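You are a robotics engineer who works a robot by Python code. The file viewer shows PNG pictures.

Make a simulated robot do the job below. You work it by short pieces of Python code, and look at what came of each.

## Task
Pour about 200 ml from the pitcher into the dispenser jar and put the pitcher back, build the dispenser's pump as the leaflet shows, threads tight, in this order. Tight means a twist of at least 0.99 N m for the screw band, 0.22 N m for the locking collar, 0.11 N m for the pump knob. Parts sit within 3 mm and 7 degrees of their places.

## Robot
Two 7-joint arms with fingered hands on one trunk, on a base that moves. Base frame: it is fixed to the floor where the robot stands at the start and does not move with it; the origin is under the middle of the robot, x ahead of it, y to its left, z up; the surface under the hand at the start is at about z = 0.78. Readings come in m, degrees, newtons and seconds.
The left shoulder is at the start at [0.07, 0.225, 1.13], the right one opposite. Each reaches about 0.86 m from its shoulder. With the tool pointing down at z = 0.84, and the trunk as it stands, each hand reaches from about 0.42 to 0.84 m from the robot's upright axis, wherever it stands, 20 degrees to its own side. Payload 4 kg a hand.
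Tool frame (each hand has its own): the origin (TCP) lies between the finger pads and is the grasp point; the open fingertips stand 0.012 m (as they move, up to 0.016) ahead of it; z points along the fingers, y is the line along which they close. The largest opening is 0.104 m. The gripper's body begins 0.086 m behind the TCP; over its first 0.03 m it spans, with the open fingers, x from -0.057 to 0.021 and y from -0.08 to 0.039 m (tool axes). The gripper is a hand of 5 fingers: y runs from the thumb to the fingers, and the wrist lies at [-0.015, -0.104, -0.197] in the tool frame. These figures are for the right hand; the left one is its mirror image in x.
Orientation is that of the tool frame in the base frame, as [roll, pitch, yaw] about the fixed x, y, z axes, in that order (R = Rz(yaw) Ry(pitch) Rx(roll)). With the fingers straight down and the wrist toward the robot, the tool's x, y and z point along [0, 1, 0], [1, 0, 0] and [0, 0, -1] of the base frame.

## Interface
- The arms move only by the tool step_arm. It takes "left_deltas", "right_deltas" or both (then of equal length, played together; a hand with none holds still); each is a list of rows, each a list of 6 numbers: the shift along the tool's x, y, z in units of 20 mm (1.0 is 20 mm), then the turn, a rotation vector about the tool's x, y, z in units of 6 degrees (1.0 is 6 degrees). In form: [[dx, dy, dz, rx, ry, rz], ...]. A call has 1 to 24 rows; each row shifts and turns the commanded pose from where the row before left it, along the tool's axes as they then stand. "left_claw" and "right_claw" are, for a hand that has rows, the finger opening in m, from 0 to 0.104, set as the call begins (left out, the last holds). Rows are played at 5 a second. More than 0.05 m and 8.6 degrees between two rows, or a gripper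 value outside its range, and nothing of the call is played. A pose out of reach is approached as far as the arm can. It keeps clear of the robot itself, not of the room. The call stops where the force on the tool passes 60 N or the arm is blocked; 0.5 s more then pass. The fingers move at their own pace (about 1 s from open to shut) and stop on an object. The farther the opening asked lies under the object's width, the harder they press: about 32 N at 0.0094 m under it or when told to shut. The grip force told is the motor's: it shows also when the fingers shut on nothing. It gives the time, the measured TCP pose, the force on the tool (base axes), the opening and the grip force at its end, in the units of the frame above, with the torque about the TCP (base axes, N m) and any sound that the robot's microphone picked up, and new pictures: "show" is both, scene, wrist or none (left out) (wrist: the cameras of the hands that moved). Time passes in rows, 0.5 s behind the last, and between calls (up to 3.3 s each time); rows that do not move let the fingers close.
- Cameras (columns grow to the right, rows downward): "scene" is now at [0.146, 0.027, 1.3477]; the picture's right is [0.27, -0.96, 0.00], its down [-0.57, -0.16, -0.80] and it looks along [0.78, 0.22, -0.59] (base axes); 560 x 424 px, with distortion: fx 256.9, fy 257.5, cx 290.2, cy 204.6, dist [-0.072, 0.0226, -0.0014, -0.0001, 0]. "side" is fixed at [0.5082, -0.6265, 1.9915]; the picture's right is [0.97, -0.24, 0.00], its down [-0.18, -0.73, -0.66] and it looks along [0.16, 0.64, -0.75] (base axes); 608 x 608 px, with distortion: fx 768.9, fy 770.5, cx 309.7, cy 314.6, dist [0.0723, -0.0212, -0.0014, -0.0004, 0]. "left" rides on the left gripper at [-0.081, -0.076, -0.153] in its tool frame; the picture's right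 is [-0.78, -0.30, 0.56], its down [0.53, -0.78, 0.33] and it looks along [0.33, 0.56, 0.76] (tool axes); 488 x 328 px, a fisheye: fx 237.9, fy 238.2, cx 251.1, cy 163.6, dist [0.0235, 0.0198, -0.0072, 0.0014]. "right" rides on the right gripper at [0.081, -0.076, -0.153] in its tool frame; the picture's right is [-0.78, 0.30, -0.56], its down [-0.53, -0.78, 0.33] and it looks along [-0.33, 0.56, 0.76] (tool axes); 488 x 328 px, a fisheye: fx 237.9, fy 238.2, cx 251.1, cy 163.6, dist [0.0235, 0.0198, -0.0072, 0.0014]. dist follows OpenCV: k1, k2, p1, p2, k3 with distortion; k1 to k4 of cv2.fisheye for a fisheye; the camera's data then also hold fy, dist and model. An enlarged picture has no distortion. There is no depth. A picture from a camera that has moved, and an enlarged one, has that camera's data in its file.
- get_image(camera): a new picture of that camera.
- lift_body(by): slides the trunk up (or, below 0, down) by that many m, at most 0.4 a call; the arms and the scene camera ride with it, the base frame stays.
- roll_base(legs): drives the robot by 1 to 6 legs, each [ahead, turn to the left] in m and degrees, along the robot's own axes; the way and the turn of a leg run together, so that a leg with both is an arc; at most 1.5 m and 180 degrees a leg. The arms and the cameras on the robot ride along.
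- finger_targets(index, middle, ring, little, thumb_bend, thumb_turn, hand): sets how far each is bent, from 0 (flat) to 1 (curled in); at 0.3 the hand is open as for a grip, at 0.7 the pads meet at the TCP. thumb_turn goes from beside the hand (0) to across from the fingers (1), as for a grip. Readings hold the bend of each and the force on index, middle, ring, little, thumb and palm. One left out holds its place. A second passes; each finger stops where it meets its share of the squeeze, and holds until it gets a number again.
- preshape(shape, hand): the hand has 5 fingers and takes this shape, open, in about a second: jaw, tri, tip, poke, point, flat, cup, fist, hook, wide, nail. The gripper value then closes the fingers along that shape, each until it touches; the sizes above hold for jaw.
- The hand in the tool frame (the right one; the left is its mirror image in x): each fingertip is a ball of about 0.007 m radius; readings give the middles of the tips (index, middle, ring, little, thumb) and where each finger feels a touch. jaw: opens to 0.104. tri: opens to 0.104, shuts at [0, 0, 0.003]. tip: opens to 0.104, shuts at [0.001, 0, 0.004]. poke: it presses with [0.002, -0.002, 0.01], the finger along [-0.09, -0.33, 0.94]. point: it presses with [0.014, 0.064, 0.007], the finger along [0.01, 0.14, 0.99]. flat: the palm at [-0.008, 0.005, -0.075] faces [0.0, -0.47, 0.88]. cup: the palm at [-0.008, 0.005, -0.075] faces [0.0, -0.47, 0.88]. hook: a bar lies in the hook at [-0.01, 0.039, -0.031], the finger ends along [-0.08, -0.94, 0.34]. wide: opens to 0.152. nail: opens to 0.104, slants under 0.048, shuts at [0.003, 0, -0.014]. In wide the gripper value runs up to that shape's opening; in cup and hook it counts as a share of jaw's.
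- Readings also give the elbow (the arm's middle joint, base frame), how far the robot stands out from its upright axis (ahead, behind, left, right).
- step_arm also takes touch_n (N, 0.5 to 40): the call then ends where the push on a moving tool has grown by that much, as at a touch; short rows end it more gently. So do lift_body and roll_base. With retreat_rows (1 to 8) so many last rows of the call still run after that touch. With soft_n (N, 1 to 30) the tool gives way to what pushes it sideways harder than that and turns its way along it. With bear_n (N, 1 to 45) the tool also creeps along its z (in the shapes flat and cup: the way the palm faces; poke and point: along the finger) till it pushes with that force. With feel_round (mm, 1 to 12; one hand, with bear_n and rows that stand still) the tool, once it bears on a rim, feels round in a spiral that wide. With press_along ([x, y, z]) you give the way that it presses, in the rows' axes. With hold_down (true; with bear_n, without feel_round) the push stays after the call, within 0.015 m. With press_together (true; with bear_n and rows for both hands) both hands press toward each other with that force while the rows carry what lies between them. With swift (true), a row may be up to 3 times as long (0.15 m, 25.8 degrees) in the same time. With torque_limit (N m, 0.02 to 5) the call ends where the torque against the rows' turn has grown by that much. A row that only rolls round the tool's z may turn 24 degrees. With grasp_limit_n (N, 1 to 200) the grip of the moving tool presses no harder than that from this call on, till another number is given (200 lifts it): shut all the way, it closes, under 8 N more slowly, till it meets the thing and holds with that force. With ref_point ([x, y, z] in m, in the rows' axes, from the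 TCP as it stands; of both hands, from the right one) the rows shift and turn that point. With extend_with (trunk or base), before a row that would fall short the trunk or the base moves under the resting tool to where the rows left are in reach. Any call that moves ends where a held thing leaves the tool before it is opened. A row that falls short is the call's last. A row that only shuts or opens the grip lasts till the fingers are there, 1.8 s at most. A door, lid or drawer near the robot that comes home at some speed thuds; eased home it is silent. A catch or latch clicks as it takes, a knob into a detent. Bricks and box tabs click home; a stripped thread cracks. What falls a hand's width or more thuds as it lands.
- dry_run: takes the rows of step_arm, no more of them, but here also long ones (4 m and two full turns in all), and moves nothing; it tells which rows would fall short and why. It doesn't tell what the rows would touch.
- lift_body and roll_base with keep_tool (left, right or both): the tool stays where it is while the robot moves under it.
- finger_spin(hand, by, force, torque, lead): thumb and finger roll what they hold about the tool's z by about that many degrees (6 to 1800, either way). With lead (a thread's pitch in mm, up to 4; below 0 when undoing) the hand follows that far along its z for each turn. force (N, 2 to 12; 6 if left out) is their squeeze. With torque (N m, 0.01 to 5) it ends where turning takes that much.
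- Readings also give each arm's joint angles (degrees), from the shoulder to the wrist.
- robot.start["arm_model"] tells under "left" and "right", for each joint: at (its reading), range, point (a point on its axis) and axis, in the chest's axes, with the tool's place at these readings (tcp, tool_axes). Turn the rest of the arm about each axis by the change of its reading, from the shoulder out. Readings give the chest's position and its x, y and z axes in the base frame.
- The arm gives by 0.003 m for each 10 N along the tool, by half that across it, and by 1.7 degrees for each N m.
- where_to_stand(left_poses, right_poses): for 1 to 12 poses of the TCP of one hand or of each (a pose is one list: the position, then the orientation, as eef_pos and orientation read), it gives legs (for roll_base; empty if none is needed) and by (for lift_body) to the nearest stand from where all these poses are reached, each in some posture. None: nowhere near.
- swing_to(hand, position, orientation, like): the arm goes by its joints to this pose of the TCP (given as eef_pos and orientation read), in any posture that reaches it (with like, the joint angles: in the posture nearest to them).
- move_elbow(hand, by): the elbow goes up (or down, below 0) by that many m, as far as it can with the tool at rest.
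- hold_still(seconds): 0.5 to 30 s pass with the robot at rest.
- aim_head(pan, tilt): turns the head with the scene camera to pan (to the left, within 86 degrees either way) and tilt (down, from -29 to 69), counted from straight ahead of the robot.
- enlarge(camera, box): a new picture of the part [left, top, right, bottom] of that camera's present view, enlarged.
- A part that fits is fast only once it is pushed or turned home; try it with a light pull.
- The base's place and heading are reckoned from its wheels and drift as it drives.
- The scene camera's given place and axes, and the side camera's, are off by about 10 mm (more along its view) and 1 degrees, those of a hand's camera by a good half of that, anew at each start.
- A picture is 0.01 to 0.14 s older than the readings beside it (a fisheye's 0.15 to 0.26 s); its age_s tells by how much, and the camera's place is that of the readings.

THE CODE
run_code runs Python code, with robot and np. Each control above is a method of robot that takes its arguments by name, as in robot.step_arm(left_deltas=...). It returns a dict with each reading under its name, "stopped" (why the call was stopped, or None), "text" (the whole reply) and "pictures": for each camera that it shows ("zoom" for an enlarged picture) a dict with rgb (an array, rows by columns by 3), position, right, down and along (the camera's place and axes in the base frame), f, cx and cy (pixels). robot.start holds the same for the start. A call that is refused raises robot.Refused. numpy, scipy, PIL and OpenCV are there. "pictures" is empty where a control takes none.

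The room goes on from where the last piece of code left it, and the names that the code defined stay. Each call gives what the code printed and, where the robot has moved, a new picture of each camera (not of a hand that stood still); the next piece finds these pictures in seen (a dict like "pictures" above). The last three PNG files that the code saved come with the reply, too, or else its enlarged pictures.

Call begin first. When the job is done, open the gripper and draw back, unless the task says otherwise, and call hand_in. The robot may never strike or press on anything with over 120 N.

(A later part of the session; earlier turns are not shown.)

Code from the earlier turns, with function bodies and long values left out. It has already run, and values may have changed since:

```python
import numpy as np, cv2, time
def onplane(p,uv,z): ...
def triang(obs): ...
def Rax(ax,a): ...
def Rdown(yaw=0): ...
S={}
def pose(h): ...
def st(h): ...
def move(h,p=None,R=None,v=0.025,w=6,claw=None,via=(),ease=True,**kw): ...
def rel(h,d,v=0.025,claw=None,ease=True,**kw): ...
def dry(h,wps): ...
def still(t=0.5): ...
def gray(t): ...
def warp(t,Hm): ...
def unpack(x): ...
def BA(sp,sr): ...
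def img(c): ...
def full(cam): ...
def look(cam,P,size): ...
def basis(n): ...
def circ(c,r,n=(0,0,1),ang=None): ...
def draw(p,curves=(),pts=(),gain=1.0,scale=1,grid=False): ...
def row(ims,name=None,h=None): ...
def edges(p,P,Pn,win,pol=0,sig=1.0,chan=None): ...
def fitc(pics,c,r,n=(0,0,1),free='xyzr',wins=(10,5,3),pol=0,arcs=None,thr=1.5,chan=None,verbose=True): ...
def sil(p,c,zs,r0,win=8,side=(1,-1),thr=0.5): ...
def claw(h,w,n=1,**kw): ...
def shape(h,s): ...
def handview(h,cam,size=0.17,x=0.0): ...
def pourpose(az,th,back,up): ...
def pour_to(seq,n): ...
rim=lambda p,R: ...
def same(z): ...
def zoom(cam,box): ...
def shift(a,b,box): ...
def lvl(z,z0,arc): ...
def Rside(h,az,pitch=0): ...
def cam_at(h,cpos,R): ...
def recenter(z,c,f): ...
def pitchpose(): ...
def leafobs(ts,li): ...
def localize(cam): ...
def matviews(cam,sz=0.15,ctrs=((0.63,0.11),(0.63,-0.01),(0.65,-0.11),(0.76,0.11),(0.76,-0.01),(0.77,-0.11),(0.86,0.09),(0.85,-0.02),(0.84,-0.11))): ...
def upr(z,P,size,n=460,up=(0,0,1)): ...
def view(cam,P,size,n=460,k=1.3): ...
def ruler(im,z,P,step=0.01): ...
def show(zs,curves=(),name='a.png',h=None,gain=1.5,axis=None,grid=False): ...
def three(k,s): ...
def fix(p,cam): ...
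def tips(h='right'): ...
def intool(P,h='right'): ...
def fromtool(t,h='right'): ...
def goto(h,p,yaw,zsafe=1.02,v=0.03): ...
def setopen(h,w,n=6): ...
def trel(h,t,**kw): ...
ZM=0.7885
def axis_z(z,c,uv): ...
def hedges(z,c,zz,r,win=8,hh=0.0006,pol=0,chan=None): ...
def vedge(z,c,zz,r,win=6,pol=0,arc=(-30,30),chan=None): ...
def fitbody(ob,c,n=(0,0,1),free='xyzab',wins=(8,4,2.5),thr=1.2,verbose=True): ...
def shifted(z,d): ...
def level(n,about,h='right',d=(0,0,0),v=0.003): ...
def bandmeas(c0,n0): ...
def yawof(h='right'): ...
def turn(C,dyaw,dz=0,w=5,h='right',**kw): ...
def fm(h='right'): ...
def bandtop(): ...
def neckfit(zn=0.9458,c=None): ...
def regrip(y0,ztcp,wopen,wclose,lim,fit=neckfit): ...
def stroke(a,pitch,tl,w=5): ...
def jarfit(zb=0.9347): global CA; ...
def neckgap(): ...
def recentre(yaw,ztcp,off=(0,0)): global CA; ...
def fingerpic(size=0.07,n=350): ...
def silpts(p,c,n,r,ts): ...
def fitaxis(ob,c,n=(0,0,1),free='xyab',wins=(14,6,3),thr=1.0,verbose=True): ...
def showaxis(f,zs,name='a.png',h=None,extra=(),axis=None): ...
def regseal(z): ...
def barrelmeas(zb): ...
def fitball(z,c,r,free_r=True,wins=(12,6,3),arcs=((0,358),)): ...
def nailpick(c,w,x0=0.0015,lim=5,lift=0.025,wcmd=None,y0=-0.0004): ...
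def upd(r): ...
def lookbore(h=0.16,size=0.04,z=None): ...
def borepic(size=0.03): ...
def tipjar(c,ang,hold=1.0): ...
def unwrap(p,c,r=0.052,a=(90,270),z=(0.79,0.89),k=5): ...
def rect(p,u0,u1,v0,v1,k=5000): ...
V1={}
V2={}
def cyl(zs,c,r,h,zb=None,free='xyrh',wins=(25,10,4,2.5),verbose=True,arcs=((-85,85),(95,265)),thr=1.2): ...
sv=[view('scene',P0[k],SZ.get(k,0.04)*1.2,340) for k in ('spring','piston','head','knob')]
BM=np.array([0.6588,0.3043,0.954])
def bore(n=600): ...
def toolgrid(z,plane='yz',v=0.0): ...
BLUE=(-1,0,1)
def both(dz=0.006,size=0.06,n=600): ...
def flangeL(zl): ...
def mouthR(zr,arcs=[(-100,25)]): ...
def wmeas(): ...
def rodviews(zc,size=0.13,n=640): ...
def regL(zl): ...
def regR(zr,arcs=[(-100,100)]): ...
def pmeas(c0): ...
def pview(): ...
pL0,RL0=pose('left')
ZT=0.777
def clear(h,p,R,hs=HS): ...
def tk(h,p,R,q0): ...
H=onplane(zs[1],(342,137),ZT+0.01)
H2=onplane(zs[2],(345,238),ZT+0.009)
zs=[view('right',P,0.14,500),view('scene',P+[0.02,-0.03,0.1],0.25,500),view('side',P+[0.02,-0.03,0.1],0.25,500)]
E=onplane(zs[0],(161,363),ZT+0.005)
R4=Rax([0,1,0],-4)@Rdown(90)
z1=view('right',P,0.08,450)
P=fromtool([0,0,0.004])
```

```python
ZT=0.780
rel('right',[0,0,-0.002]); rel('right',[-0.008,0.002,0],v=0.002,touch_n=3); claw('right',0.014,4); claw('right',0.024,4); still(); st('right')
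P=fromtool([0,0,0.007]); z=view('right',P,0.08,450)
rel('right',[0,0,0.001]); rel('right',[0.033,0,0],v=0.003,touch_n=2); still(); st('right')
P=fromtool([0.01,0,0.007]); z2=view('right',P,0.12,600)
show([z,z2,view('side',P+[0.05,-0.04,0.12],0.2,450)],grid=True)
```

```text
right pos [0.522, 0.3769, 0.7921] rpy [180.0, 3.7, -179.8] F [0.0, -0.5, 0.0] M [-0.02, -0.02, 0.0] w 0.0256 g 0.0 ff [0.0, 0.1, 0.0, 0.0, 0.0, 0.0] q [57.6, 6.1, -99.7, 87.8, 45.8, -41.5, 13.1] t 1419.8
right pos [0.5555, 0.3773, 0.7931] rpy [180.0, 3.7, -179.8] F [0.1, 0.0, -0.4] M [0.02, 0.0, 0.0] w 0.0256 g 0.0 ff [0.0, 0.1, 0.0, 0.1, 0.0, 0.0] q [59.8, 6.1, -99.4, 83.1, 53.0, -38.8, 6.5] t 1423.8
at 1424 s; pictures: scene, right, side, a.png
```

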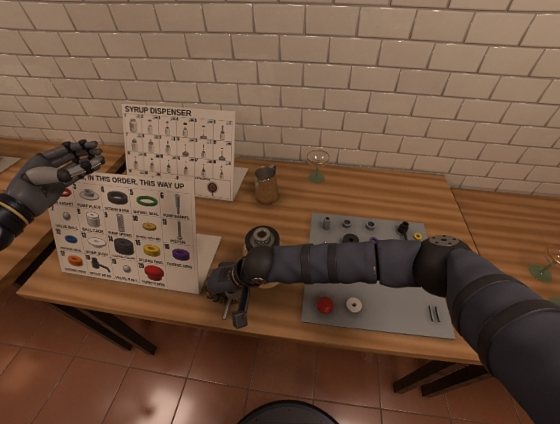

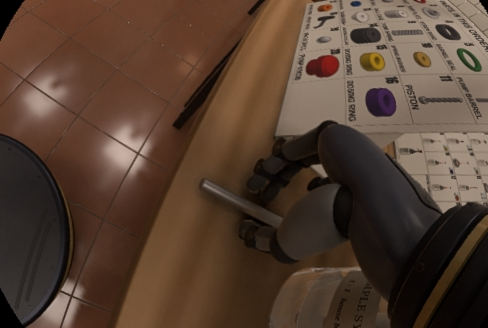

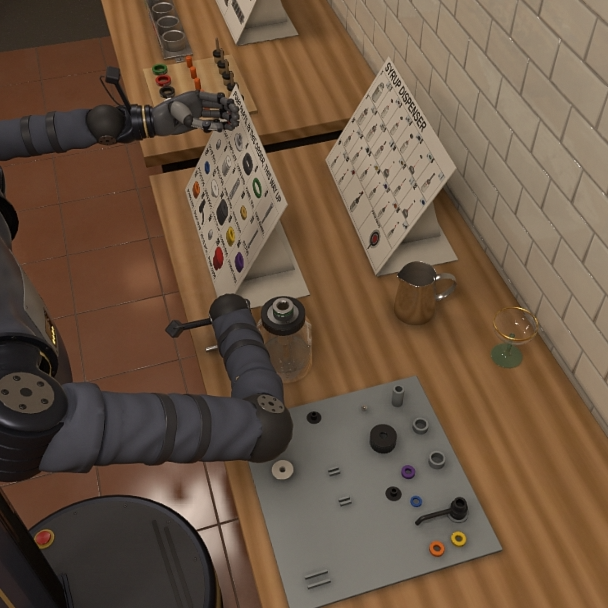

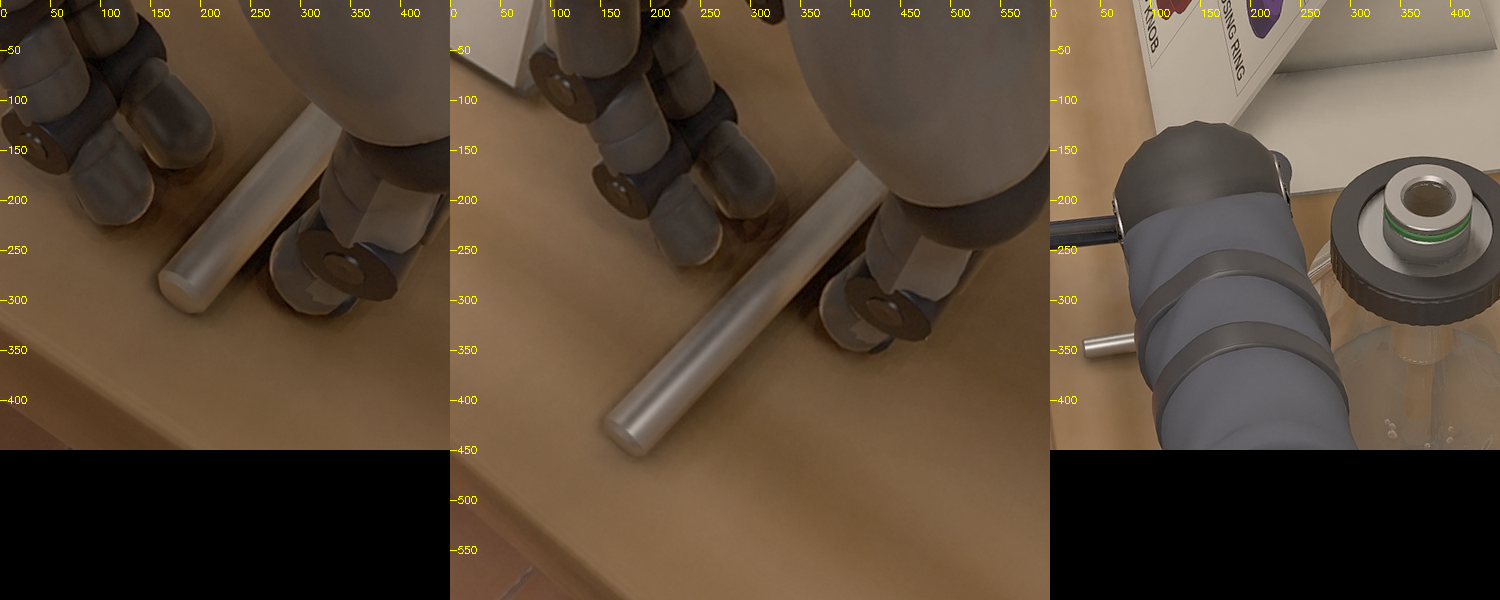

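```python
E=onplane(z2,(176,434),ZT+0.005); E2=onplane(z2,(400,195),ZT+0.0085); print(intool(E),intool(E2))
a,b_=intool(E),intool(E2); y0=np.interp(0,[b_[0],a[0]],[b_[1],a[1]]); print(y0)
trel('right',[0,y0+0.0008,0])
upd(robot.step_arm(right_deltas=[[0]*6]*6,bear_n=2.5)); st('right')
upd(robot.step_arm(right_deltas=[[0]*6]*9,right_claw=0.0,grasp_limit_n=6,bear_n=2.5)); st('right'); print(S['right_touch'],tips()[[0,1,4]].tolist())
rel('right',[0,0,0.012],v=0.002); still(1); st('right'); print(S['right_touch'],tips()[[0,1,4]].tolist())
P=fromtool([0.01,0,0.004]); z3=view('right',P,0.12,600); still(4); st('right'); print(S['right_touch']); z4=view('right',P,0.12,600)
show([z3,z4],grid=True)
```

```text
[ 0.0474 -0.0037  0.0051] [-0.0235  0.0014  0.0061]
-0.00031918654048092537
right pos [0.5558, 0.3786, 0.7923] rpy [179.9, 3.7, -179.8] F [1.2, -0.2, 1.5] M [0.04, 0.02, 0.0] w 0.025 g 0.1 ff [2.2, 0.0, 0.0, 0.1, 0.0, 0.0] q [59.7, 5.9, -99.3, 82.6, 53.0, -38.5, 6.3] t 1425.8
right pos [0.5554, 0.3792, 0.7935] rpy [179.9, 3.6, -179.8] F [-1.2, -0.6, 2.4] M [0.02, 0.02, 0.0] w 0.0052 g 6.5 ff [5.8, 2.9, 0.1, 0.0, 6.1, 0.1] q [59.7, 5.8, -99.4, 82.6, 53.2, -38.6, 6.2] t 1428.4
[[0.0116, 0.0048, 0.0077], [-0.0084, 0.0031, 0.0039], None, None, [0.0004, -0.0063, 0.0037]] [[0.008, 0.0083, 0.0034], [-0.0088, 0.0088, 0.0035], [-0.0008, -0.0115, 0.0034]]
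right pos [0.5563, 0.3781, 0.8038] rpy [180.0, 3.6, -179.8] F [-0.2, -0.1, -1.0] M [0.01, 0.01, -0.01] w 0.0056 g 5.7 ff [2.8, 3.0, 0.1, 0.1, 5.6, 0.0] q [60.6, 6.3, -98.7, 84.4, 53.3, -40.0, 7.0] t 1431.4
[[0.0086, 0.003, 0.0039], [-0.0082, 0.0026, 0.0055], None, None, [-0.0001, -0.0076, 0.0037]] [[0.008, 0.0083, 0.0034], [-0.0088, 0.0088, 0.0035], [-0.0008, -0.0115, 0.0034]]
right pos [0.5563, 0.3781, 0.8038] rpy [180.0, 3.6, -179.8] F [-0.1, 0.5, 0.1] M [-0.01, 0.0, -0.02] w 0.0042 g 5.7 ff [3.0, 2.9, 0.1, 0.0, 5.6, 0.0] q [60.6, 6.3, -98.7, 84.4, 53.3, -40.0, 7.0] t 1435.4
[[0.0085, 0.0021, 0.0041], [-0.0093, 0.003, 0.0041], None, None, [0.0009, -0.0065, 0.0041]]
at 1435 s; pictures: scene, right, side, a.png
```

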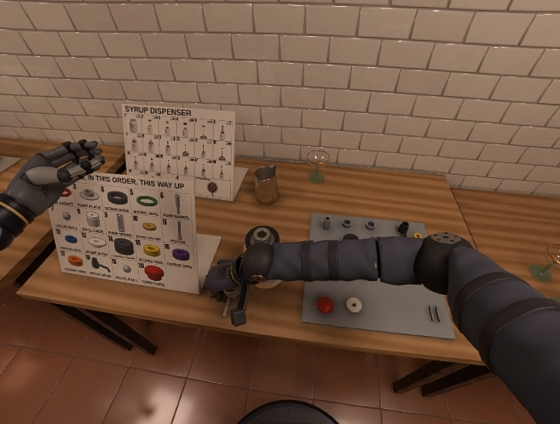

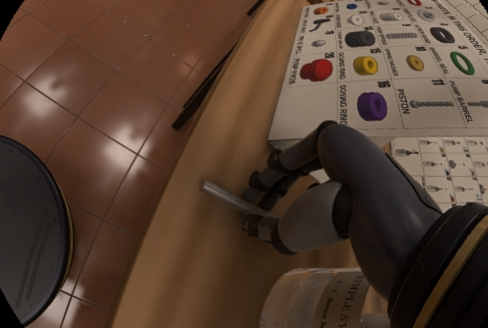

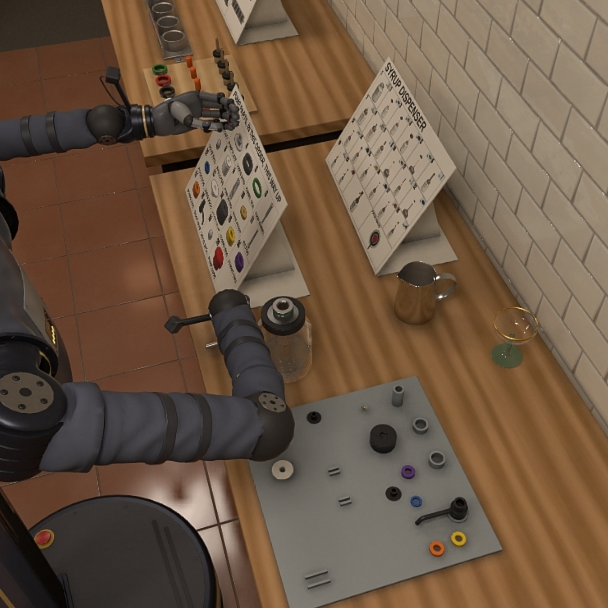

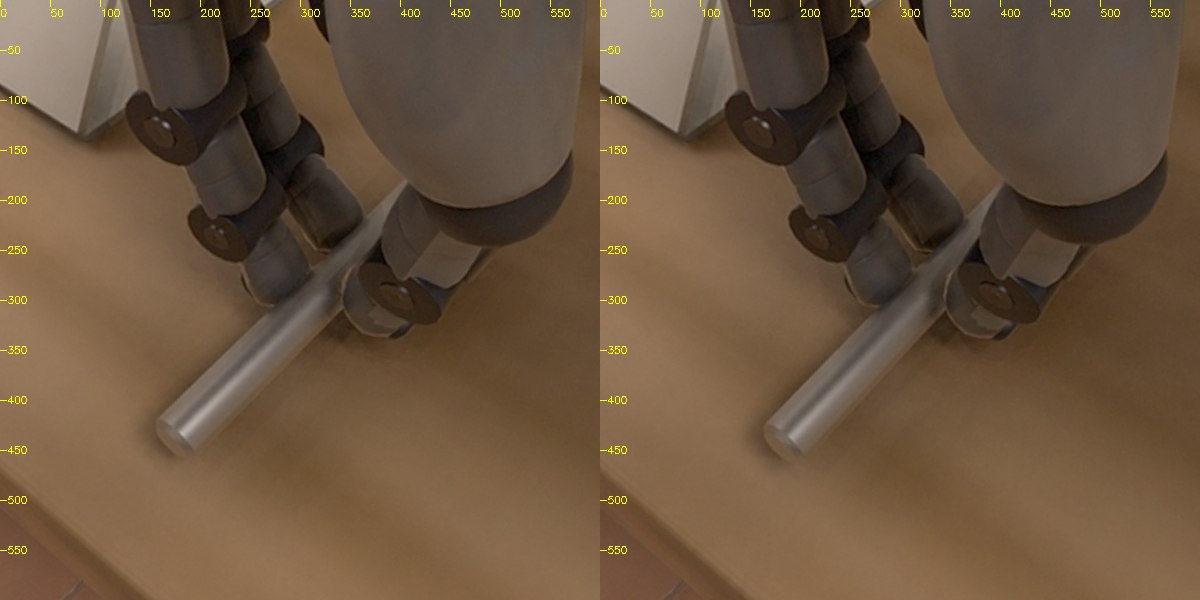

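```python
zz=[z4]
for i in range(2):
    still(4); zz.append(view('right',P,0.12,600)); print(S['right_finger forces'],S['right_bend'],S['right_gripper_width'],S['right_touch'])
show([dict(z,rgb=z['rgb'][150:500,120:480].copy()) for z in [z3]+zz],grid=True)
```

```text
[2.8, 2.7, 0.0, 0.1, 5.3, 0.1] [0.69, 0.69, 1.0, 1.0, 0.67, 1.0] 0.0039 [[0.0073, 0.002, 0.0051], [-0.0087, 0.0036, 0.0044], None, None, [0.0, -0.007, 0.0049]]
[3.3, 2.6, 0.0, 0.0, 5.4, 0.0] [0.68, 0.69, 1.0, 1.0, 0.67, 1.0] 0.0039 [[0.0076, 0.003, 0.0051], [-0.0092, 0.0032, 0.0045], None, None, [0.0002, -0.0065, 0.0051]]
at 1443 s; pictures: scene, side, a.png
```

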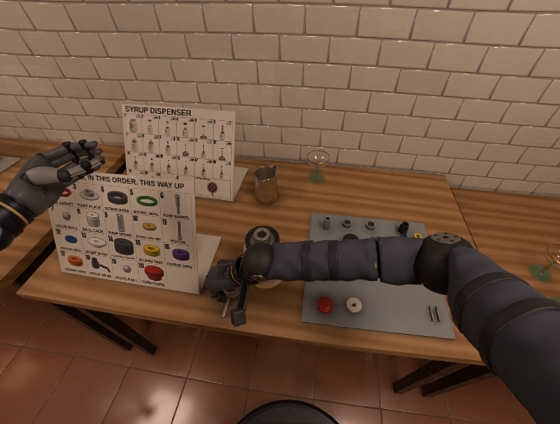

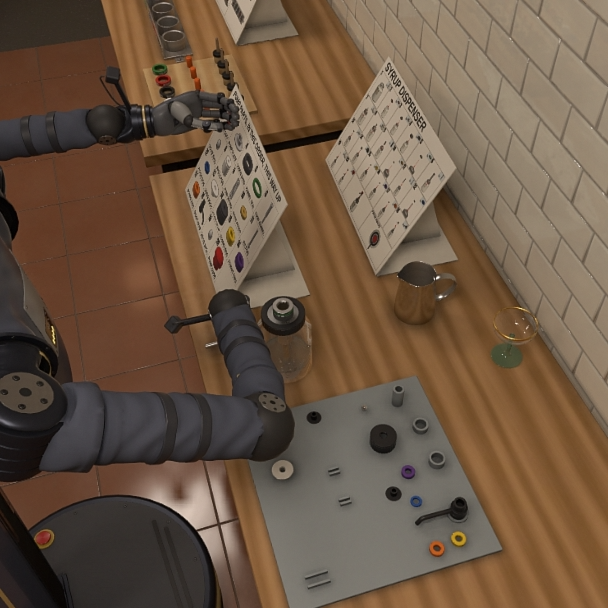

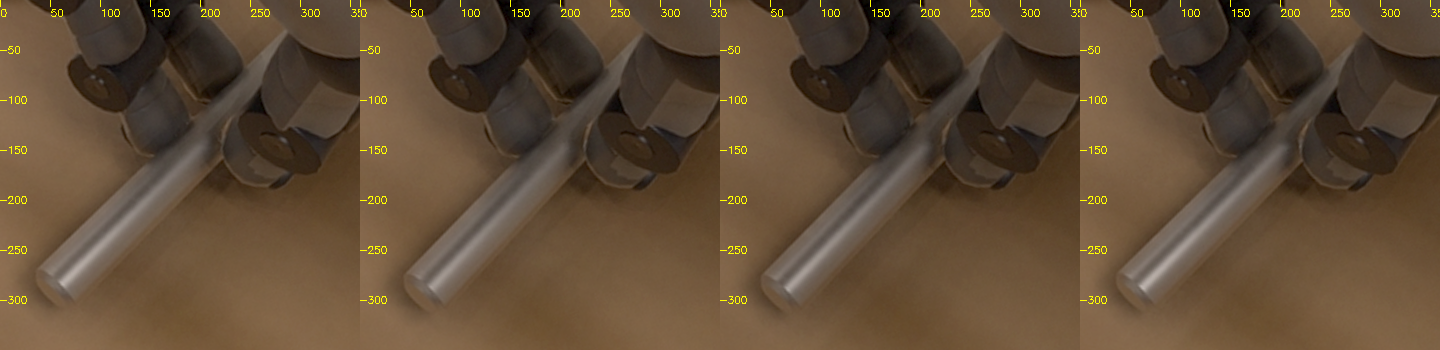

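```python
RH=Rside('right',90,0); p0,R0=pose('right')
Tb=np.array([-0.051,0.0,0.0045])
tgt=BM+[0,0,0.010]-RH@Tb
wr=[(p0+[-0.004,0,0.06],R0),([0.57,0.36,1.0],R0),([0.62,0.32,1.055],RH),(tgt+[0,0,0.03],RH),(tgt,RH)]
print(dry('right',wr)); print(tgt)
```

```text
every row is in reach
right fingertips at the last pose, as now bent (base frame): [[0.665, 0.304, 1.025], [0.666, 0.304, 1.007], [0.653, 0.234, 0.99], [0.652, 0.23, 0.979], [0.645, 0.303, 1.016]]
[0.6588 0.2998 1.015 ]
at 1443 s; pictures: scene, side
```

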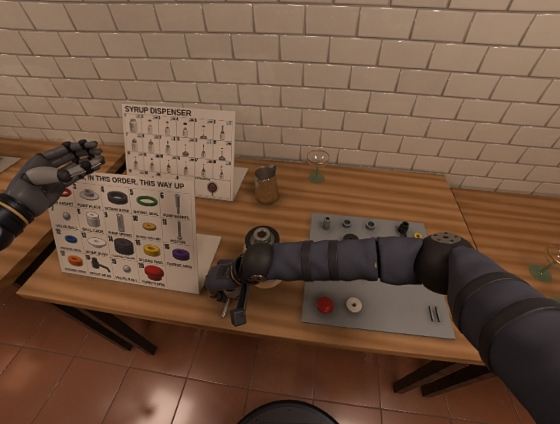

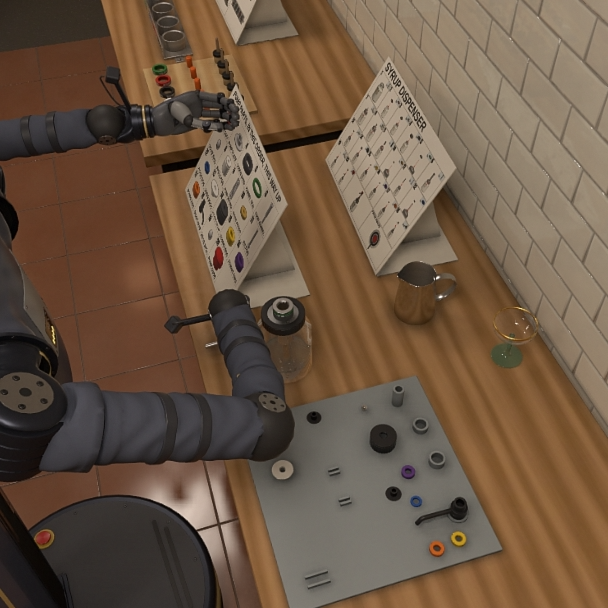

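```python
r=move('right',wr[-1][0]+[0,0,0.002],RH,via=wr[:-1],v=0.02,w=6); still(); st('right'); print(S['right_touch'])
zr=view('right',BM+[0,0,0.04],0.12,700); zs_=view('scene',BM+[0,0,0.04],0.13,700); zd=view('side',BM+[0,0,0.04],0.15,500)
try:
    zr=regR(zr,arcs=[(-100,100)]); zs_=regR(zs_,arcs=[(-100,100)])
    cb=fromtool(Tb); f=fitaxis([(zr,0.005,0.014,0.035),(zr,0.005,0.07,0.09),(zs_,0.005,0.014,0.035),(zs_,0.005,0.07,0.09)],cb,wins=(25,8,3))
    showaxis(f,[zr,zs_,zd],h=520,extra=[circ(BM,0.012),circ(f['c']+0.0015*f['n'],0.0099,f['n'])[::3],circ(f['c']+0.010*f['n'],0.0099,f['n'])[::3]])
except Exception as e:
    print(e); show([zr,zs_,zd],h=520)
```

```text
right pos [0.6565, 0.2996, 1.0172] rpy [116.6, -89.6, 153.0] F [0.0, 0.1, 0.5] M [-0.01, -0.01, 0.01] w 0.0041 g 6.2 ff [3.2, 2.6, 0.0, 0.0, 5.7, 0.1] q [7.6, 14.3, -34.2, 109.7, 29.9, -17.7, 77.1] t 1454.2
[[0.0081, 0.0032, 0.0052], [-0.0092, 0.0032, 0.0059], None, None, [-0.0001, -0.0072, 0.0047]]
need at least one array to concatenate
at 1454 s; pictures: scene, right, side, a.png
```

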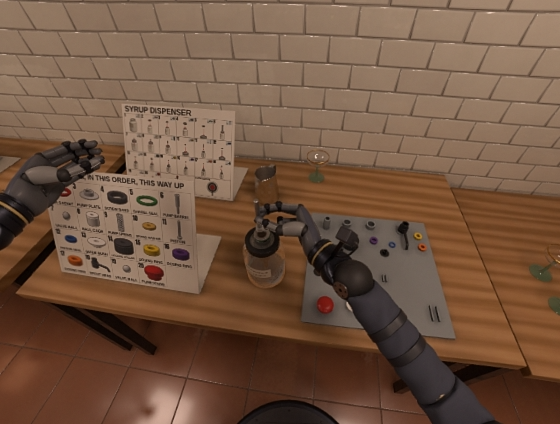

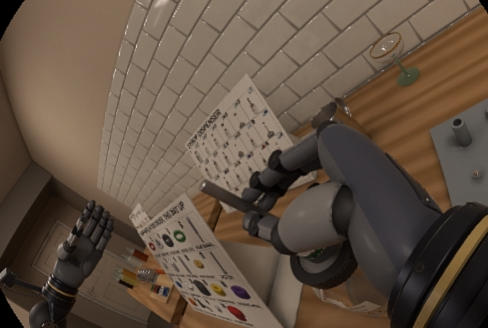

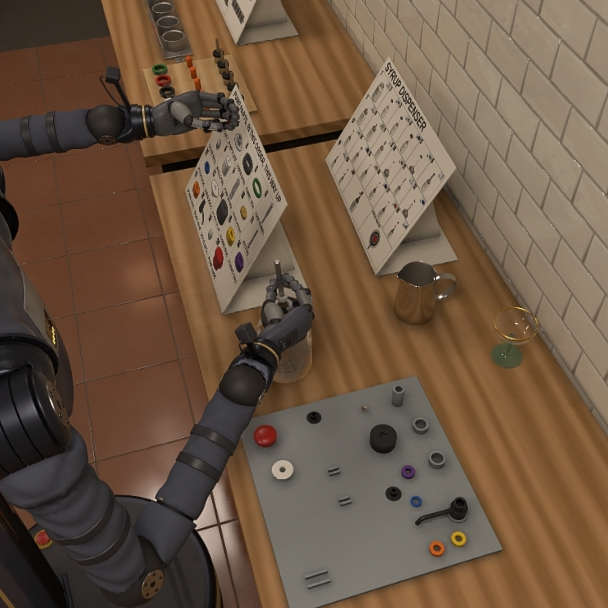

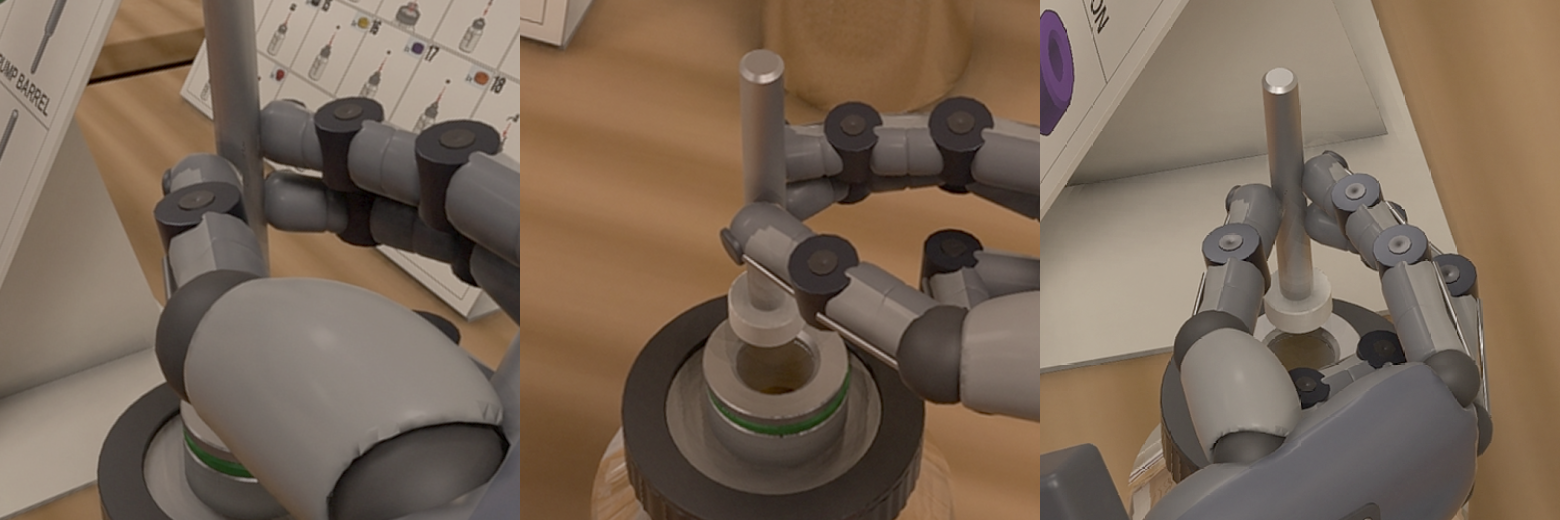

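```python
def regM(z,uv=None,arcs=[(-100,100)]):
    k=z['f']/np.linalg.norm(z['position']-BM); c0=BM if uv is None else onplane(z,uv,0.954)
    f=fitc(z,c0,0.012,free='xy',wins=(0.0012*k,3,2),arcs=arcs,verbose=False); d=BM-f['c']; print('reg',z['cam'],np.round(d*1000,2),f['inl']); return shifted(z,d)
za=regM(zs_,np.array([257,362])*700/520); zb_=regM(zd,np.array([260,351])*500/520,arcs=[(60,130),(-130,-60)])
top=triang([(za,np.array([242,64])*700/520),(zb_,np.array([239,78])*500/520)]); hd=triang([(za,np.array([246,298])*700/520),(zb_,np.array([258,289])*500/520)]); print(top,hd)
n0=top[0]-hd[0]; n0/=np.linalg.norm(n0); cb=hd[0]-0.010*n0
f=fitaxis([(za,0.005,0.062,0.093),(za,0.0099,0.002,0.009),(zb_,0.005,0.014,0.03),(zb_,0.005,0.065,0.093),(zb_,0.0099,0.002,0.009)],cb,n0,wins=(6,3))
print((f['c']-BM)*1000,intool(f['c']))
showaxis(f,[za,zb_],h=600,extra=[circ(BM,0.012)[::2],circ(f['c']+0.010*f['n'],0.0099,f['n'])[::3]])
```

```text
reg scene [ 0.31 -1.24  0.  ] 82
reg side [ 0.11 -0.05  0.  ] 40
(array([0.6532, 0.3051, 1.0674]), [0.0002420925303933768, 0.00024209253039354602]) (array([0.6587, 0.3068, 0.9783]), [0.0003767872754927184, 0.00037678727549262384])
axis c [659.11 307.06 968.34] tilt [-3.33 -1.11] dr [-0.04 -0.38 -0.03 -0.06 -0.01] res [(29, 0.7), (28, 0.4), (30, 0.0), (11, 1.1), (29, 0.0), (30, 0.0), (30, 0.0), (30, 0.0), (30, 0.2), (25, 0.2)]
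[ 0.3075  2.7592 14.338 ] [-0.0489  0.0023  0.0076]
at 1454 s; pictures: a.png
```

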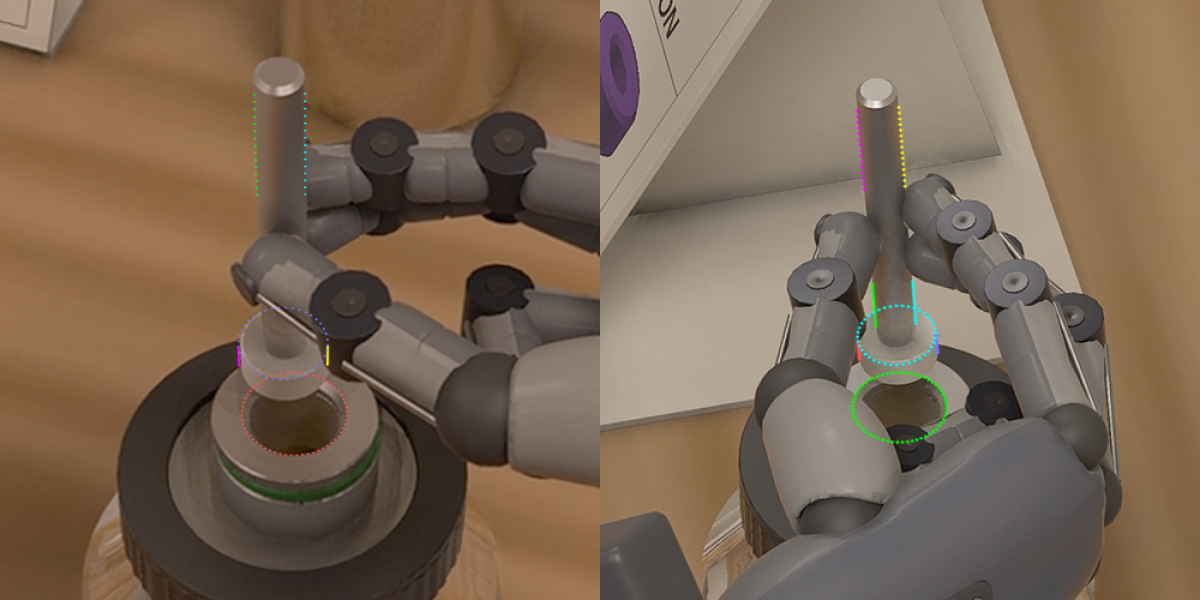

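```python
level(f['n'],f['c'],d=np.r_[BM[:2]-f['c'][:2],-0.006]); still()
za=regM(view('scene',BM+[0,0,0.04],0.13,700)); zb_=shifted(view('side',BM+[0,0,0.04],0.15,500),[0.00011,-0.00005,0])
f=fitaxis([(za,0.005,0.062,0.093),(za,0.0099,0.002,0.009),(zb_,0.005,0.014,0.03),(zb_,0.005,0.065,0.093),(zb_,0.0099,0.002,0.009)],BM+[0,0,0.0083],wins=(12,6,3))
d=f['c']-BM; print(d*1000)
showaxis(f,[za,zb_],h=500,extra=[circ(BM,0.012)[::2]],name='b.png')
if np.hypot(*d[:2])<0.002 and f['n'][2]>0.999:
    rel('right',np.r_[-d[:2],-0.004]); r=rel('right',[0,0,-0.019],v=0.0015,ease=False,touch_n=1.5); still(); st('right'); print(S['right_touch'],S['right_mean force'])
    show([view('scene',BM+[0,0,0.03],0.13,600),view('side',BM+[0,0,0.03],0.15,600)])
```

```text
reg scene [ 0.27 -1.22  0.  ] 84
axis c [657.87 303.75 962.3 ] tilt [0.58 0.64] dr [-0.02  0.04  0.36 -0.05 -1.93] res [(30, 0.5), (29, 0.3), (30, 0.0), (21, 0.1), (28, 0.6), (30, 0.1), (30, 0.2), (30, 0.2), (20, 0.5), (17, 1.4)]
[-0.9308 -0.553   8.3   ]
right pos [0.6594, 0.2987, 0.9884] rpy [-116.0, -86.7, 25.6] F [0.5, -0.3, -0.2] M [0.0, -0.01, -0.01] w 0.0041 g 6.1 ff [3.2, 2.5, 0.0, 0.0, 5.6, 0.0] q [8.0, 15.8, -35.8, 106.4, 29.8, -16.3, 80.0] t 1460.1
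[[0.0083, 0.0032, 0.0048], [-0.0082, 0.0029, 0.0053], None, None, [-0.0003, -0.0072, 0.0044]] [0.28, 0.59, -0.01]
at 1460 s; pictures: scene, right, side, b.png, a.png
```

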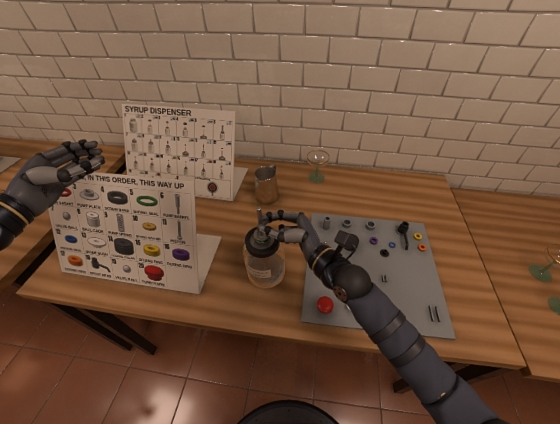

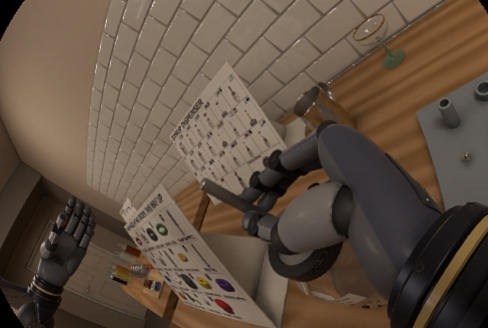

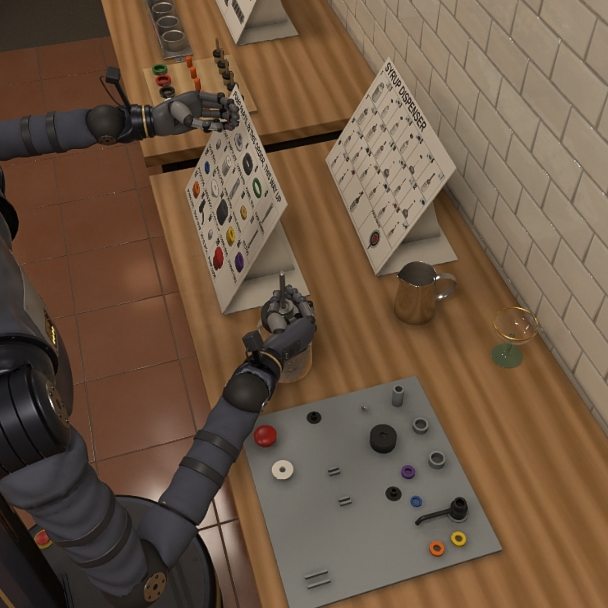

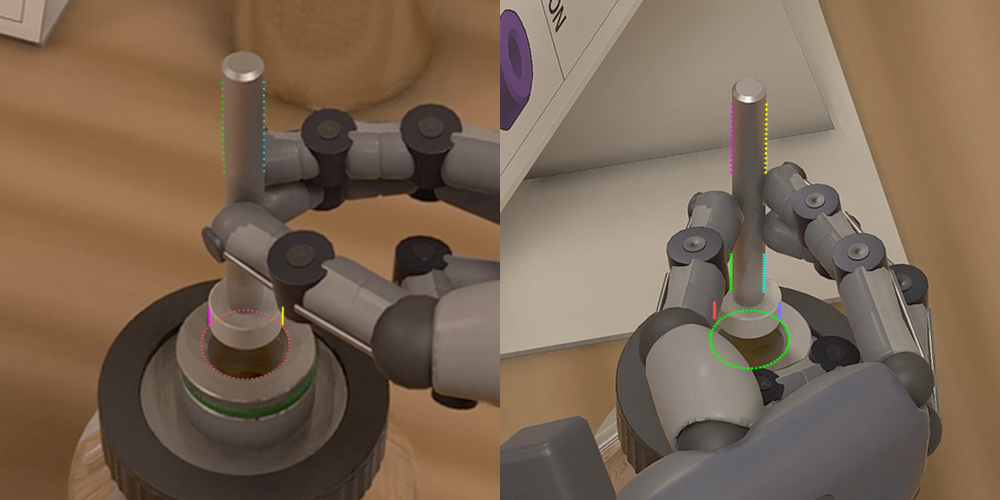

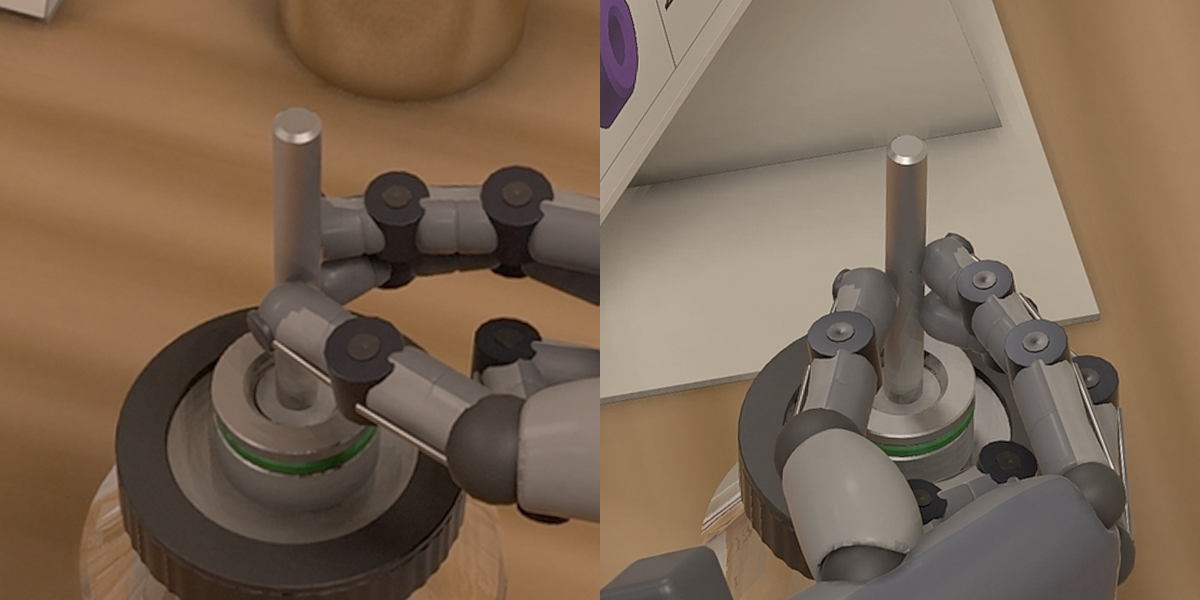

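```python
S['heard']=None
r=rel('right',[0,0,-0.0125],v=0.001,ease=False,touch_n=1.5); still(); st('right'); print(S['right_touch'],S['right_mean force'])
claw('right',0.04,7); print(S['heard']); rel('right',[0,-0.02,0.005],v=0.005); rel('right',[0.01,-0.05,0.03],v=0.012); still()
za=regM(view('scene',BM+[0,0,0.035],0.12,700)); zb_=view('side',BM+[0,0,0.035],0.12,700); zr=view('right',BM+[0,0,0.035],0.12,700)
show([za,zb_,zr],h=520,axis=BM)
```

```text
STOPPED: stopped in row 13 (right hand): the force on the tool changed by as much as was asked; the commanded pose now lies on the row's line, as far along as the tool got
right pos [0.6603, 0.2989, 0.9776] rpy [-116.0, -86.7, 25.6] F [-0.4, 0.4, 1.3] M [0.01, -0.03, 0.03] w 0.0041 g 5.9 ff [3.2, 2.8, 0.0, 0.0, 5.6, 0.0] q [7.8, 16.2, -36.6, 104.9, 30.3, -14.2, 79.5] t 1463.9
[[0.0084, 0.0024, 0.0049], [-0.0079, 0.0037, 0.0056], None, None, [0.0004, -0.006, 0.0055]] [0.35, -0.21, 1.42]
None
reg scene [ 0.11 -0.98  0.  ] 91
at 1471 s; pictures: scene, right, side, a.png
```

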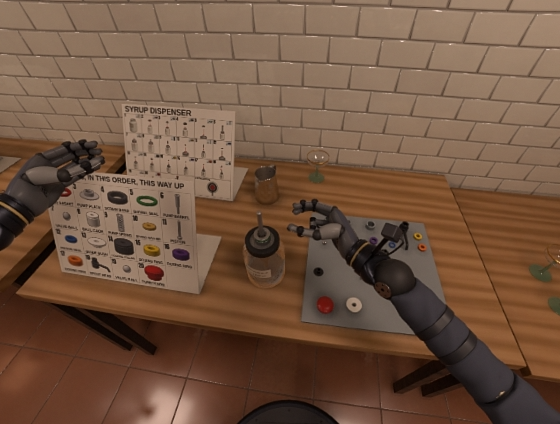

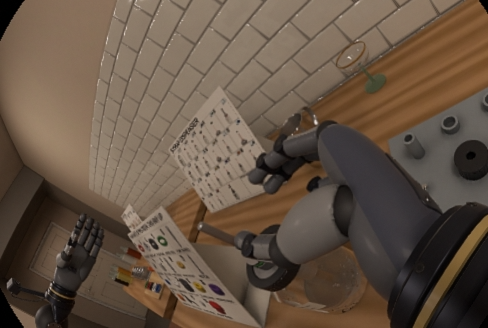

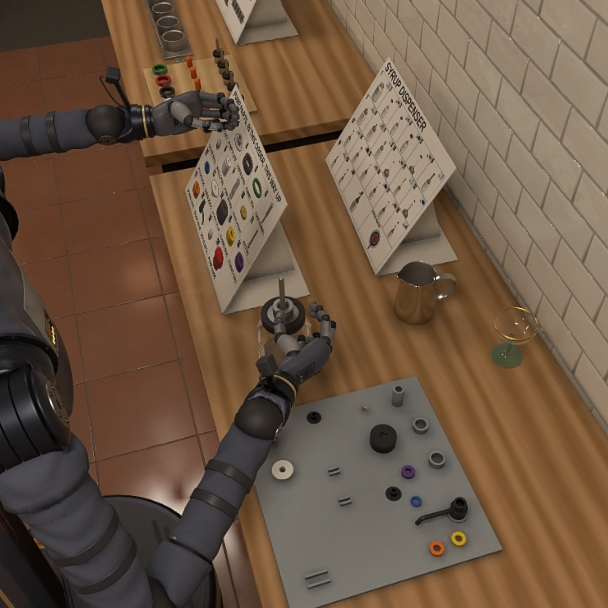

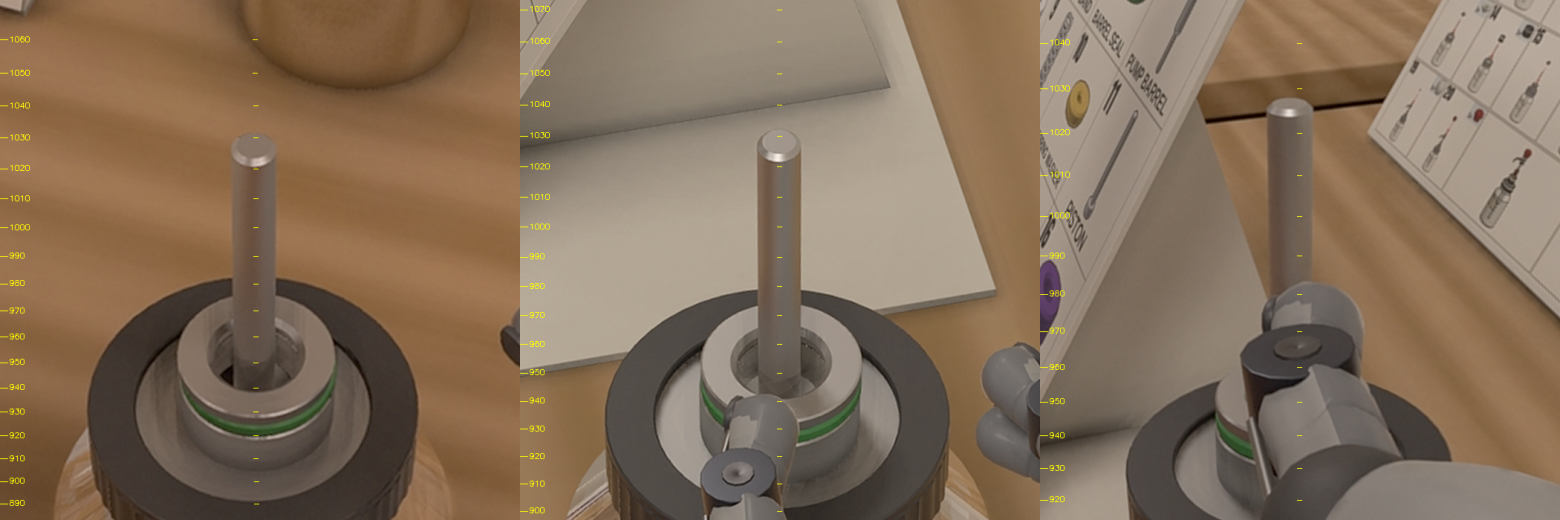

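```python
for a,b_,c_ in (((167,150),(178,160),(165,168)),((242,262),(186,272),(222,235)),((250,298),(186,310),(233,272))):
    print(triang([(V1['head'],a),(V2['head'],b_),(sv[2],c_)]))
wr=[([0.72,0.16,1.03],RH),([0.80,0.03,0.97],Rdown(20))]
print(dry('right',wr)); move('right',*wr[1],via=wr[:1],v=0.025); st('right')
claw('left',0.152,2); move('left',pL0+[0,0,0.16],RL0,via=[([0.63,0.42,1.12],RL0)],v=0.025); move('left',pL0,RL0,v=0.012,touch_n=4); still(); st('left')
```

```text
(array([ 0.8594, -0.0827,  0.8051]), [0.0016223918515861815, 0.0015609753114747638, 0.002921682399409582])
(array([ 0.8108, -0.0873,  0.8016]), [0.0012473600050429876, 0.0021242048194312743, 0.0024674673906880744])
(array([ 0.8012, -0.087 ,  0.7912]), [0.00045857420875990894, 0.00015400620814645002, 0.0005505672142344897])
every row is in reach
right fingertips at the last pose, as now bent (base frame): [[0.825, 0.048, 0.966], [0.831, 0.031, 0.966], [0.805, 0.004, 1.025], [0.808, -0.007, 1.032], [0.775, 0.02, 0.967]]
right pos [0.8017, 0.0309, 0.9695] rpy [180.0, -0.2, 110.3] F [0.1, 0.4, -0.2] M [0.03, -0.03, 0.0] w 0.038 g 0.1 ff [0.0, 0.0, 0.1, 0.1, 0.0, 0.1] q [91.4, 51.6, -106.8, 99.9, 58.0, -47.9, 53.6] t 1475.9
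left pos [0.65, 0.323, 0.8605] rpy [155.4, 89.8, 113.6] F [0.1, -0.6, -0.3] M [0.0, -0.01, 0.02] w 0.1511 g 0.0 ff [0.1, 0.0, 0.1, 0.0, 0.0, 0.0] q [-14.0, 5.4, -13.8, 94.2, -2.0, 10.7, 93.5] t 1489.0
at 1489 s; pictures: scene, right, left, side
```

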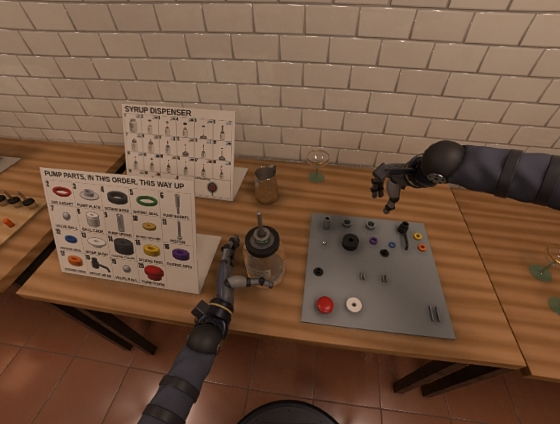

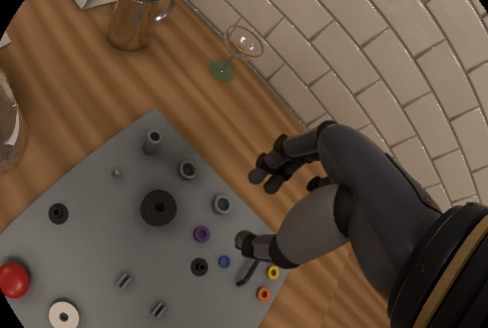

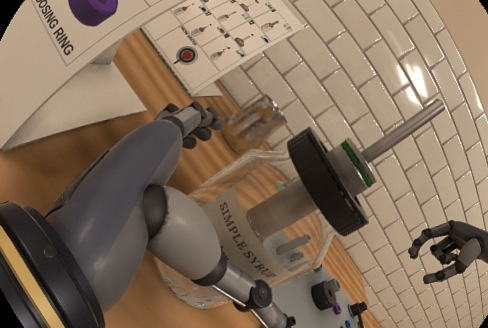

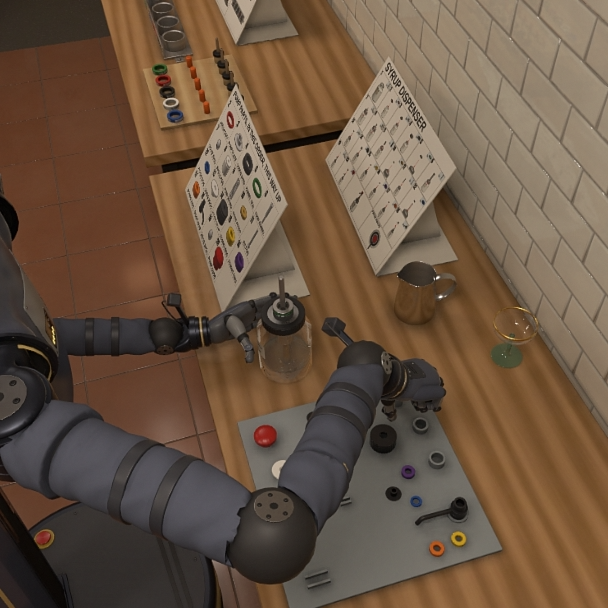

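```python
shape('right','nail'); claw('right',0.031,6,grasp_limit_n=5)
cb_=np.array([0.8122,-0.0472,ZM]); R=Rdown(10)
goto('right',np.r_[cb_[:2],0.85]-R@[0.003,0,0],10,zsafe=0.93); rel('right',[0,0,-0.04],v=0.005,touch_n=2); still()
z=view('right',cb_,0.05,460); f=cyl(z,cb_,0.0097,0.003,free='xyrh',wins=(25,10,4),chan=BLUE,pol=-1,arcs=((-85,85),(110,265))); print(intool(f['c']))
d=intool(f['c']); trel('right',[d[0]-0.003,d[1]+0.0003,0]); rel('right',[0,0,-0.018],v=0.002,ease=False,touch_n=1.5); still(); st('right')
z=view('right',cb_,0.05,460); f=cyl(z,f['c'],0.0097,0.003,zb=ZM+0.0005,free='xy',wins=(25,10,4),chan=BLUE,pol=-1,arcs=((-85,10),(130,265))); print(intool(f['c']))
row([draw(z,f['P'],gain=1.5),draw(view('side',cb_+[0.03,-0.02,0.02],0.14,460),gain=1.5),draw(view('scene',cb_+[0,0,0.02],0.16,460),gain=1.5)],'a.png')
```

```text
cyl xy [811.66 -46.97] r 9.94 h 2.97 zb 788.5 inl 164/164
[ 0.0041 -0.0011  0.0217]
right pos [0.8121, -0.0503, 0.7919] rpy [179.9, -0.1, 100.2] F [0.8, -0.2, 0.1] M [-0.01, 0.0, 0.03] w 0.0312 g 0.0 ff [0.0, 0.0, 0.0, 0.0, 0.1, 0.1] q [70.4, 49.9, -108.2, 82.9, 36.5, -32.8, 70.4] t 1501.6
cyl xy [811.31 -47.13] r 9.70 h 3.00 zb 789.0 inl 87/116
[ 0.0033 -0.0002  0.0029]
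at 1502 s; pictures: scene, right, side, a.png
```

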